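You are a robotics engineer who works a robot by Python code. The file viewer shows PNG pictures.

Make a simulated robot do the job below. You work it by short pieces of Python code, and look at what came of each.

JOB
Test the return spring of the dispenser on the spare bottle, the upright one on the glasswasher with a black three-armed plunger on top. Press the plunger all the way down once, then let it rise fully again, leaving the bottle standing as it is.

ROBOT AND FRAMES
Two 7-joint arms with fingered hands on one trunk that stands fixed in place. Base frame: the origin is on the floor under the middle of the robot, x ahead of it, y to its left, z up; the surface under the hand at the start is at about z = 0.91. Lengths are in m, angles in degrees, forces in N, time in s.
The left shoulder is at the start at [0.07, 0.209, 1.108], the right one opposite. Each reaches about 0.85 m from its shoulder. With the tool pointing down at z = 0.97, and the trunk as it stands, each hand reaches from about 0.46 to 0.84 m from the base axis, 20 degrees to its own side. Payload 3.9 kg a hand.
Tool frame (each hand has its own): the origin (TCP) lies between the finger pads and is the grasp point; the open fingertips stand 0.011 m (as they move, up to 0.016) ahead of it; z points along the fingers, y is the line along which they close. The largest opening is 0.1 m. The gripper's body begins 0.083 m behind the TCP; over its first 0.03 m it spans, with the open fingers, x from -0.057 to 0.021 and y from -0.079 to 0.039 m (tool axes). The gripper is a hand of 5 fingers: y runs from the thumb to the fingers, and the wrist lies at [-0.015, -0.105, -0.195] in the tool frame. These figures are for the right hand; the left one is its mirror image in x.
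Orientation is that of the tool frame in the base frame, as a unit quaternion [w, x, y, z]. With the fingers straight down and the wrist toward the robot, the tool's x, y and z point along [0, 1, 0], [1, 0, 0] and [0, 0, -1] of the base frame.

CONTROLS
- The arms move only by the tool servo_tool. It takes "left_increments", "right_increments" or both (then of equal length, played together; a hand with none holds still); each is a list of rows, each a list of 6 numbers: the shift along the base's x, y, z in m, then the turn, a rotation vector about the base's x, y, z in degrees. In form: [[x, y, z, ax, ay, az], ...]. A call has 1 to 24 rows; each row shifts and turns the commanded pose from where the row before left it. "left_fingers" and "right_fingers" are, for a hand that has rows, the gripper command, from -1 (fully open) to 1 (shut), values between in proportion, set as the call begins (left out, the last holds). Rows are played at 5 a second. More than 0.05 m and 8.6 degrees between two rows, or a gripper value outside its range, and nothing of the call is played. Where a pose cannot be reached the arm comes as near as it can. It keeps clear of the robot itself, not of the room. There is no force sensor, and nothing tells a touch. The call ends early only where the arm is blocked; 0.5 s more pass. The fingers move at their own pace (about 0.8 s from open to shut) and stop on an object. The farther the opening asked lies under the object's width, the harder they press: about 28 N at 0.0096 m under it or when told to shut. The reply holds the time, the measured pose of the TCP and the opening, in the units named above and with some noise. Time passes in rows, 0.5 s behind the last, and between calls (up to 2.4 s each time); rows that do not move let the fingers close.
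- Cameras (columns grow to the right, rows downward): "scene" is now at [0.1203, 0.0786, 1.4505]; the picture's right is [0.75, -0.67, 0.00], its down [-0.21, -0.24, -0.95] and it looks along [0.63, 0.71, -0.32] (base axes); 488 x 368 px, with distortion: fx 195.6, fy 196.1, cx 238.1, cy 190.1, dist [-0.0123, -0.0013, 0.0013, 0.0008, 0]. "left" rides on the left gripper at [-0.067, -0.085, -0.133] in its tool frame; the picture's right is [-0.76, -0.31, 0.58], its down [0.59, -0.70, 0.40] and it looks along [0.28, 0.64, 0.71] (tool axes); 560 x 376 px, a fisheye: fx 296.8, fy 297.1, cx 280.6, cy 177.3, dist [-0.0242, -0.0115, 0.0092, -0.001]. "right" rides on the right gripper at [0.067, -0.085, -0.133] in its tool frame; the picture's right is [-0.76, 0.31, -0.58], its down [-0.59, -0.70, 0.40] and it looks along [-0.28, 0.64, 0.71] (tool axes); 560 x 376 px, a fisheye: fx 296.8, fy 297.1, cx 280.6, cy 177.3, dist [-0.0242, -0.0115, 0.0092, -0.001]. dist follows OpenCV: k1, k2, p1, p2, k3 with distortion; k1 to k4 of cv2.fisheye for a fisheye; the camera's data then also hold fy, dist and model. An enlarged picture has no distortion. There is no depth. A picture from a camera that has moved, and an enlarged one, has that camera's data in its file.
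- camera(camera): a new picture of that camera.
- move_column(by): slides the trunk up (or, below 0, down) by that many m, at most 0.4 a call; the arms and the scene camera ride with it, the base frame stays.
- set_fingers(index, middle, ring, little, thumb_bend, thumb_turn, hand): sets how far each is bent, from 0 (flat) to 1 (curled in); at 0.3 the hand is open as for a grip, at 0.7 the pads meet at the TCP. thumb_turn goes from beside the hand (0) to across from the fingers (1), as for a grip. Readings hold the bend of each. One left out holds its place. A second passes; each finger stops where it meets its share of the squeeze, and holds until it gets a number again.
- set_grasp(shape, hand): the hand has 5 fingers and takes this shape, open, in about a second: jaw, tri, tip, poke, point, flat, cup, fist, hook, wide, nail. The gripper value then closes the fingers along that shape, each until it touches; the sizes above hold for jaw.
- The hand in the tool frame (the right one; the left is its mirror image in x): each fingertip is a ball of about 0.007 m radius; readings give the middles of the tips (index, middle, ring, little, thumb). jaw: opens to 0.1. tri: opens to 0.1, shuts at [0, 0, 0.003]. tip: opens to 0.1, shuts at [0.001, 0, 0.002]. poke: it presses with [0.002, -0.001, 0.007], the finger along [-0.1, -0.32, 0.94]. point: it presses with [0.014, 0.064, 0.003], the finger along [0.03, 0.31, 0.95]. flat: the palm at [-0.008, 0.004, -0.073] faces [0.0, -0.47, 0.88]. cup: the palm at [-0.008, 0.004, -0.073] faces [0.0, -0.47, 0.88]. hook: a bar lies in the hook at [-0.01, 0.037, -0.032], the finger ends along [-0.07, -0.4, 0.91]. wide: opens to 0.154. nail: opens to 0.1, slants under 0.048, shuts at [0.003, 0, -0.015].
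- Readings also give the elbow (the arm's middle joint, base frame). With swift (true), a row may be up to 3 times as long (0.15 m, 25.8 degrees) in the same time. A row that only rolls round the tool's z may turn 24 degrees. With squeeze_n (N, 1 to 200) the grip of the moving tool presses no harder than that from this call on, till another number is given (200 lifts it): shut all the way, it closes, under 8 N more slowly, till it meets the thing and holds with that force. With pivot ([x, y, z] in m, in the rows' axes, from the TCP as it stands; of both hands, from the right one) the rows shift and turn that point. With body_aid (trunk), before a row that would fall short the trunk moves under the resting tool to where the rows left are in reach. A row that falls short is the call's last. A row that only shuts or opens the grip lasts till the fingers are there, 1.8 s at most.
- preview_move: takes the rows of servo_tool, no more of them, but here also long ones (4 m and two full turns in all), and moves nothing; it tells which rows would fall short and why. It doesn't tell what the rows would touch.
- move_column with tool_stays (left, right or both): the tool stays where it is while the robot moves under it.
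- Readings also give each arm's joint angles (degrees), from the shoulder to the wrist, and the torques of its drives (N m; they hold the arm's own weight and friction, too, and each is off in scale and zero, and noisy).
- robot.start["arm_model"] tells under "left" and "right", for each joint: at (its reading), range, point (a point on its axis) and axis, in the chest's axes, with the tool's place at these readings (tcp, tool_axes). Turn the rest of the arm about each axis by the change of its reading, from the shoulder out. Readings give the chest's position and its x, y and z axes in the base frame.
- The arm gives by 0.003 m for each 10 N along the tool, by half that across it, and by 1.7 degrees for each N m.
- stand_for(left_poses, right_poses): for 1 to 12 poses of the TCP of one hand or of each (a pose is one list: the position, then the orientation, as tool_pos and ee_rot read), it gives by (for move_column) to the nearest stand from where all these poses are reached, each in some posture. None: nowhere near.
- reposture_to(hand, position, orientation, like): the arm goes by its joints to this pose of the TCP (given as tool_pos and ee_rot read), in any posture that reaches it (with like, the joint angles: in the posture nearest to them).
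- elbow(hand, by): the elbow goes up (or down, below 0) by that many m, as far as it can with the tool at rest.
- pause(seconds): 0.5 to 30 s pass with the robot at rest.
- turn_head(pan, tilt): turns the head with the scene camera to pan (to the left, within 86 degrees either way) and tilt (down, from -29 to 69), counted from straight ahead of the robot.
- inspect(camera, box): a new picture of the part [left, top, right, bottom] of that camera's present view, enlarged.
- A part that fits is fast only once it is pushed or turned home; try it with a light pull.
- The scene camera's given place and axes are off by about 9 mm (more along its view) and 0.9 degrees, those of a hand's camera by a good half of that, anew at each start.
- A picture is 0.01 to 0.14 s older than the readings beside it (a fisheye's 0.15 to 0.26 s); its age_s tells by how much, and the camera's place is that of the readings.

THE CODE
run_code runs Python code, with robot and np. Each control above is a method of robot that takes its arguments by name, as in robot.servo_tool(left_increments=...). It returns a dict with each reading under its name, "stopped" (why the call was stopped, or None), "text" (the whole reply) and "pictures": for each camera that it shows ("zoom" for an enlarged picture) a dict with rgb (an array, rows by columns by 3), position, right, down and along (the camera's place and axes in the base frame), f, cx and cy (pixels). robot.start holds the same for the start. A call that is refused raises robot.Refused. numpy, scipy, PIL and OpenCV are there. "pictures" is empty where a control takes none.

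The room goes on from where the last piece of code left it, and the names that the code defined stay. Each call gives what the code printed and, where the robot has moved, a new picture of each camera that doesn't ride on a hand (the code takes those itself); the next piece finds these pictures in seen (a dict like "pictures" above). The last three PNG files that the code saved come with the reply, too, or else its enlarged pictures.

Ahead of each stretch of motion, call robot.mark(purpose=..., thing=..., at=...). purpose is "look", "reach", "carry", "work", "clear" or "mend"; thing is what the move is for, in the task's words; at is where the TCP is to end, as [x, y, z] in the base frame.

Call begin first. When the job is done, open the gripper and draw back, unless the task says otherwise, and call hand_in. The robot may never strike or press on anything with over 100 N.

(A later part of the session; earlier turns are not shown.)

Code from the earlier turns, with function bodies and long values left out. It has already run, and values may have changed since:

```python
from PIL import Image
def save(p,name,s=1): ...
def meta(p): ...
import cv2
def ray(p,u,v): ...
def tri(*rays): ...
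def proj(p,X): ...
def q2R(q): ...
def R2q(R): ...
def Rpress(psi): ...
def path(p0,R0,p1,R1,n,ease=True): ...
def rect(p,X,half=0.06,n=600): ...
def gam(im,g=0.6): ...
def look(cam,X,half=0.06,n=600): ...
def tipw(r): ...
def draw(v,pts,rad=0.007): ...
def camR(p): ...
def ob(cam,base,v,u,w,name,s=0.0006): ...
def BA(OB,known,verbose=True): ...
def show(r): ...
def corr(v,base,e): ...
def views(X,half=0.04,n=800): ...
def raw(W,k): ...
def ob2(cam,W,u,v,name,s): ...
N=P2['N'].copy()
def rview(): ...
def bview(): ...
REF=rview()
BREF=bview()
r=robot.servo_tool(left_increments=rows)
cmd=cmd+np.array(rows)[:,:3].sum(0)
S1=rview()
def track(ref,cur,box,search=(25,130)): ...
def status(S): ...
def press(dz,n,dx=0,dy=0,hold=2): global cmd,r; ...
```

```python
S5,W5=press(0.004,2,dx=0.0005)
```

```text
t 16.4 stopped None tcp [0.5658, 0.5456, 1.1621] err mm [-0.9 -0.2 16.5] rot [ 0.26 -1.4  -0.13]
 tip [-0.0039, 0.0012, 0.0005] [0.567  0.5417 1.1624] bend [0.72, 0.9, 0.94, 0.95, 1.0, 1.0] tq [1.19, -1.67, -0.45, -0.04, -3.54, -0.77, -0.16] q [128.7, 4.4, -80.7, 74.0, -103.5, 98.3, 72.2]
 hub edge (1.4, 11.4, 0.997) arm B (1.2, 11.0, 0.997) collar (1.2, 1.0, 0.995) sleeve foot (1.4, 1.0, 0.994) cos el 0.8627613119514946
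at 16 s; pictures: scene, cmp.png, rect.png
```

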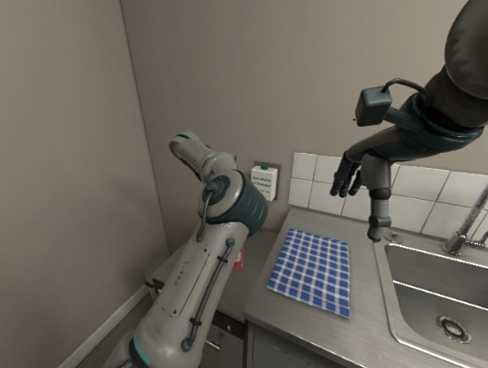

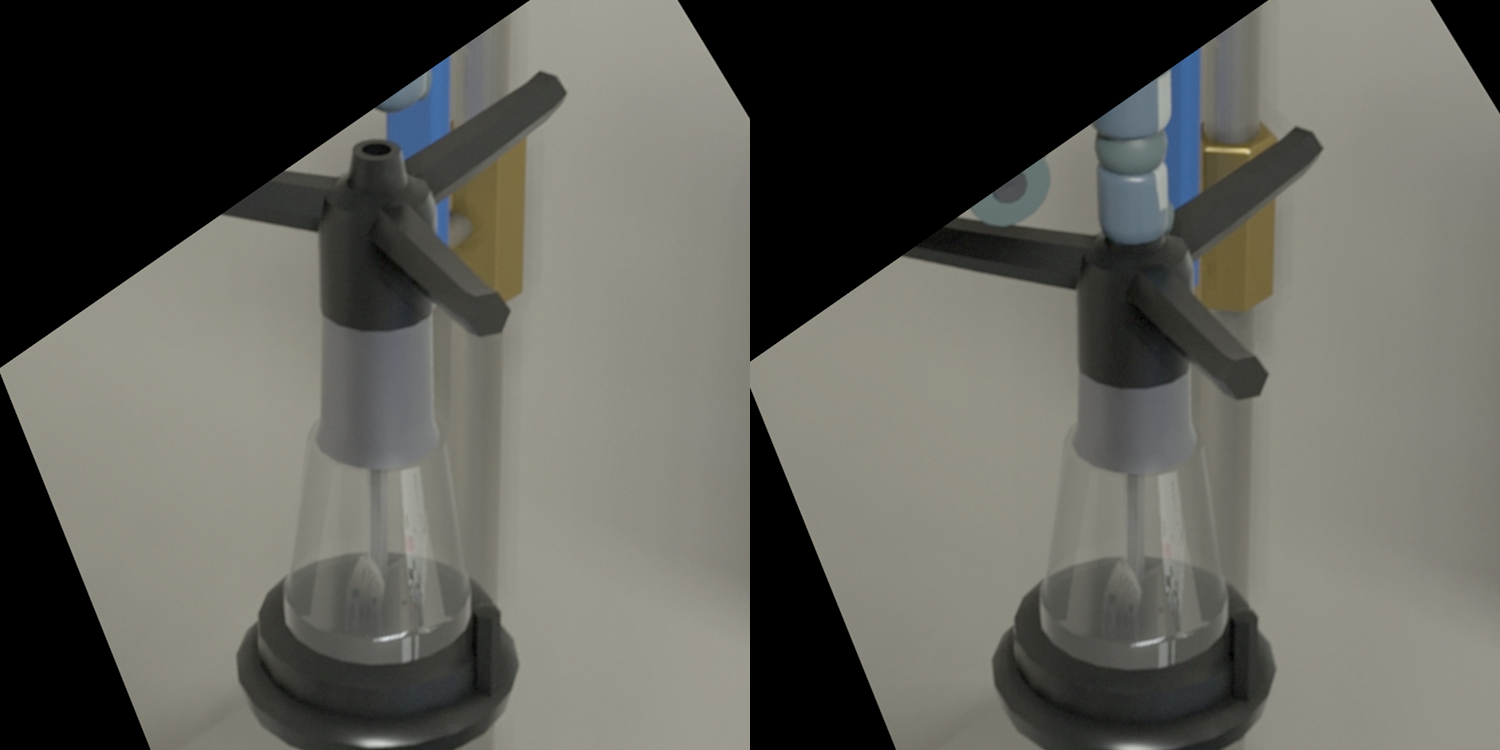

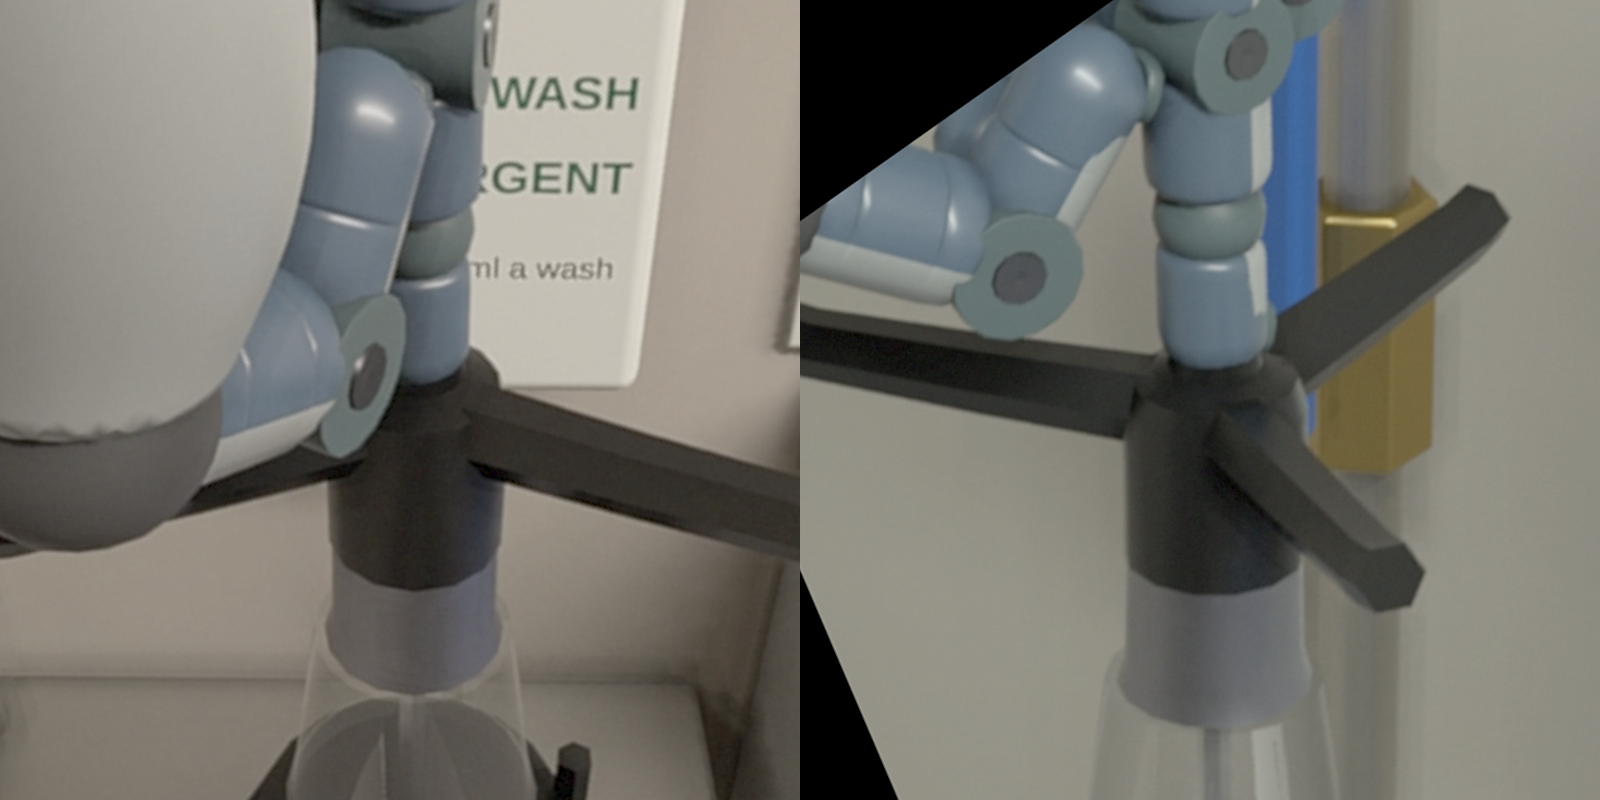

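```python
rows=[[0,0,dz,0,0,0] for dz in [0.004,0.005,0.005,0.005,0.005,0.005,0.006,0.008,0.012]]
rows+=[[-0.004,0,0.016,0,0,0],[-0.014,0,0.018,0,0,0],[-0.026,0,0.016,0,0,0],[-0.032,0,0.012,0,0,0],[-0.028,0,0.008,0,0,0],[-0.018,0,0.004,0,0,0],[-0.007,0,0.001,0,0,0]]
end=cmd+np.array(rows)[:,:3].sum(0);print(end)
pv=robot.preview_move(left_increments=rows)['text'];print(pv)
assert 'every row is in reach' in pv
robot.mark(purpose="clear", thing="plunger of the dispenser: let it rise and draw back", at=end.tolist())
r=robot.servo_tool(left_increments=rows);cmd=end;show(r)
r=robot.set_grasp(shape="jaw",hand="left");show(r);print(r['left_opening'],r['left_shape'])
S6=rview();status(S6);B6=bview()
Image.fromarray(gam(np.hstack([REF['rgb'],S6['rgb']]))).save('cmp.png')
Image.fromarray(gam(np.hstack([BREF['rgb'],B6['rgb']]))).save('base.png')
save(robot.camera(camera='left')['pictures']['left'],'left.png',1.6)
```

```text
[0.4377 0.5458 1.2756]
every row is in reach
left fingertips at the last pose, as now bent (base frame): [[0.439, 0.544, 1.276], [0.418, 0.559, 1.3], [0.409, 0.575, 1.306], [0.408, 0.587, 1.312], [0.422, 0.545, 1.312]]
t 20.1 stopped None tcp [0.4376, 0.5483, 1.2754] err mm [-0.1  2.5 -0.2] rot [-0.01 -0.15  0.01]
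 tip [-0.0039, 0.0012, 0.0005] [0.4388 0.5444 1.2757] bend [0.73, 0.9, 0.94, 0.95, 1.0, 1.0] tq [6.68, -10.56, -4.72, -4.36, 0.9, 0.41, 0.14] q [146.6, 3.1, -90.2, 76.4, -128.2, 115.7, 66.2]
t 21.0 stopped None tcp [0.439, 0.5465, 1.2754] err mm [ 1.3  0.7 -0.2] rot [-0.01  0.01 -0.  ]
 tip [-0.0055, 0.054, 0.0] [0.4901 0.5419 1.2933] bend [0.33, 0.34, 0.34, 0.39, 0.33, 1.0] tq [7.19, -10.75, -5.01, -4.83, 1.1, 0.35, 0.04] q [146.6, 3.1, -90.2, 76.5, -128.3, 115.7, 66.1]
0.0953 jaw
 hub edge (-1.2, -0.4, 0.998) arm B (-1.0, -0.4, 0.998) collar (-1.2, -0.2, 0.997) sleeve foot (-1.2, -0.4, 0.995) cos el 0.8627613119514946
at 21 s; pictures: scene, cmp.png, base.png, left.png
```

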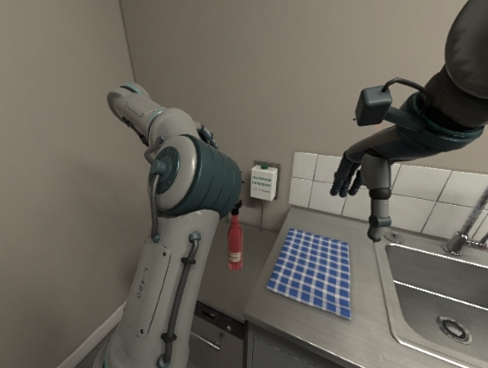

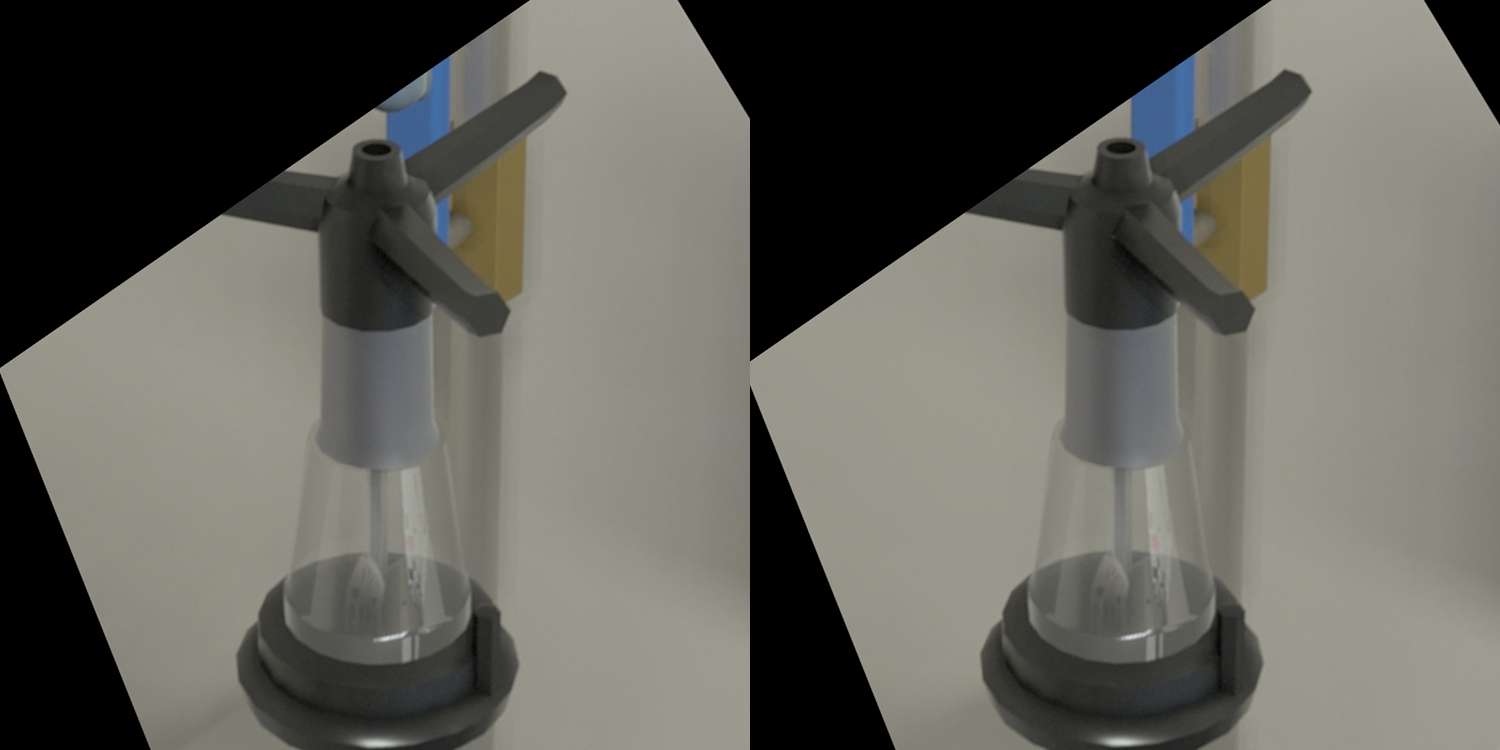

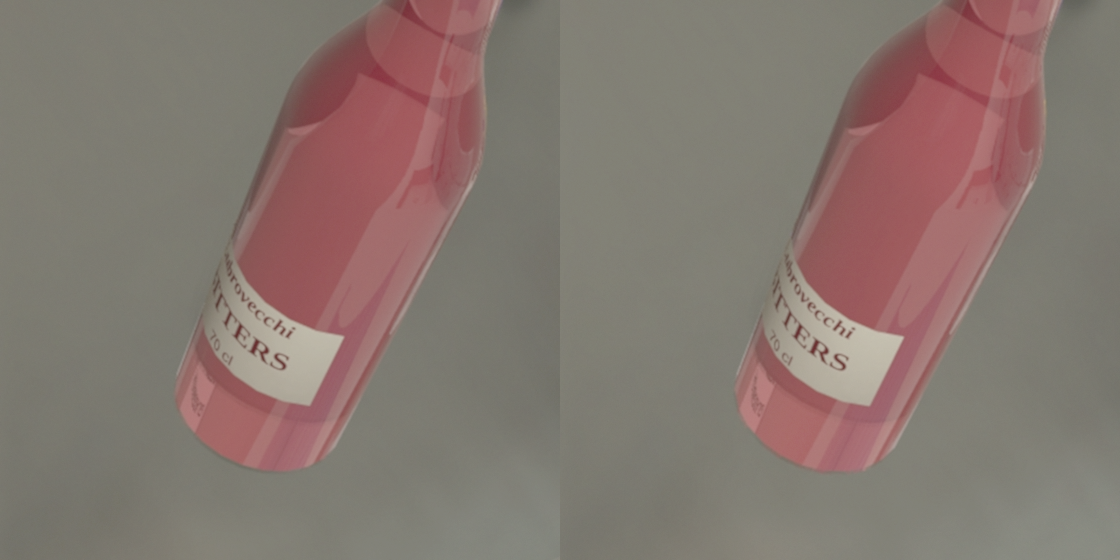

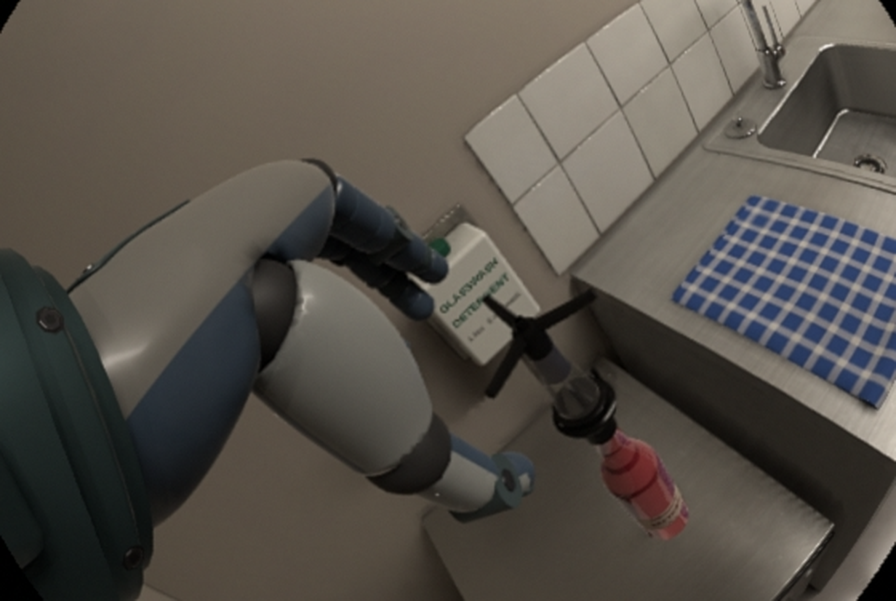

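Request:
hand_in()

```text
Handed in.
```

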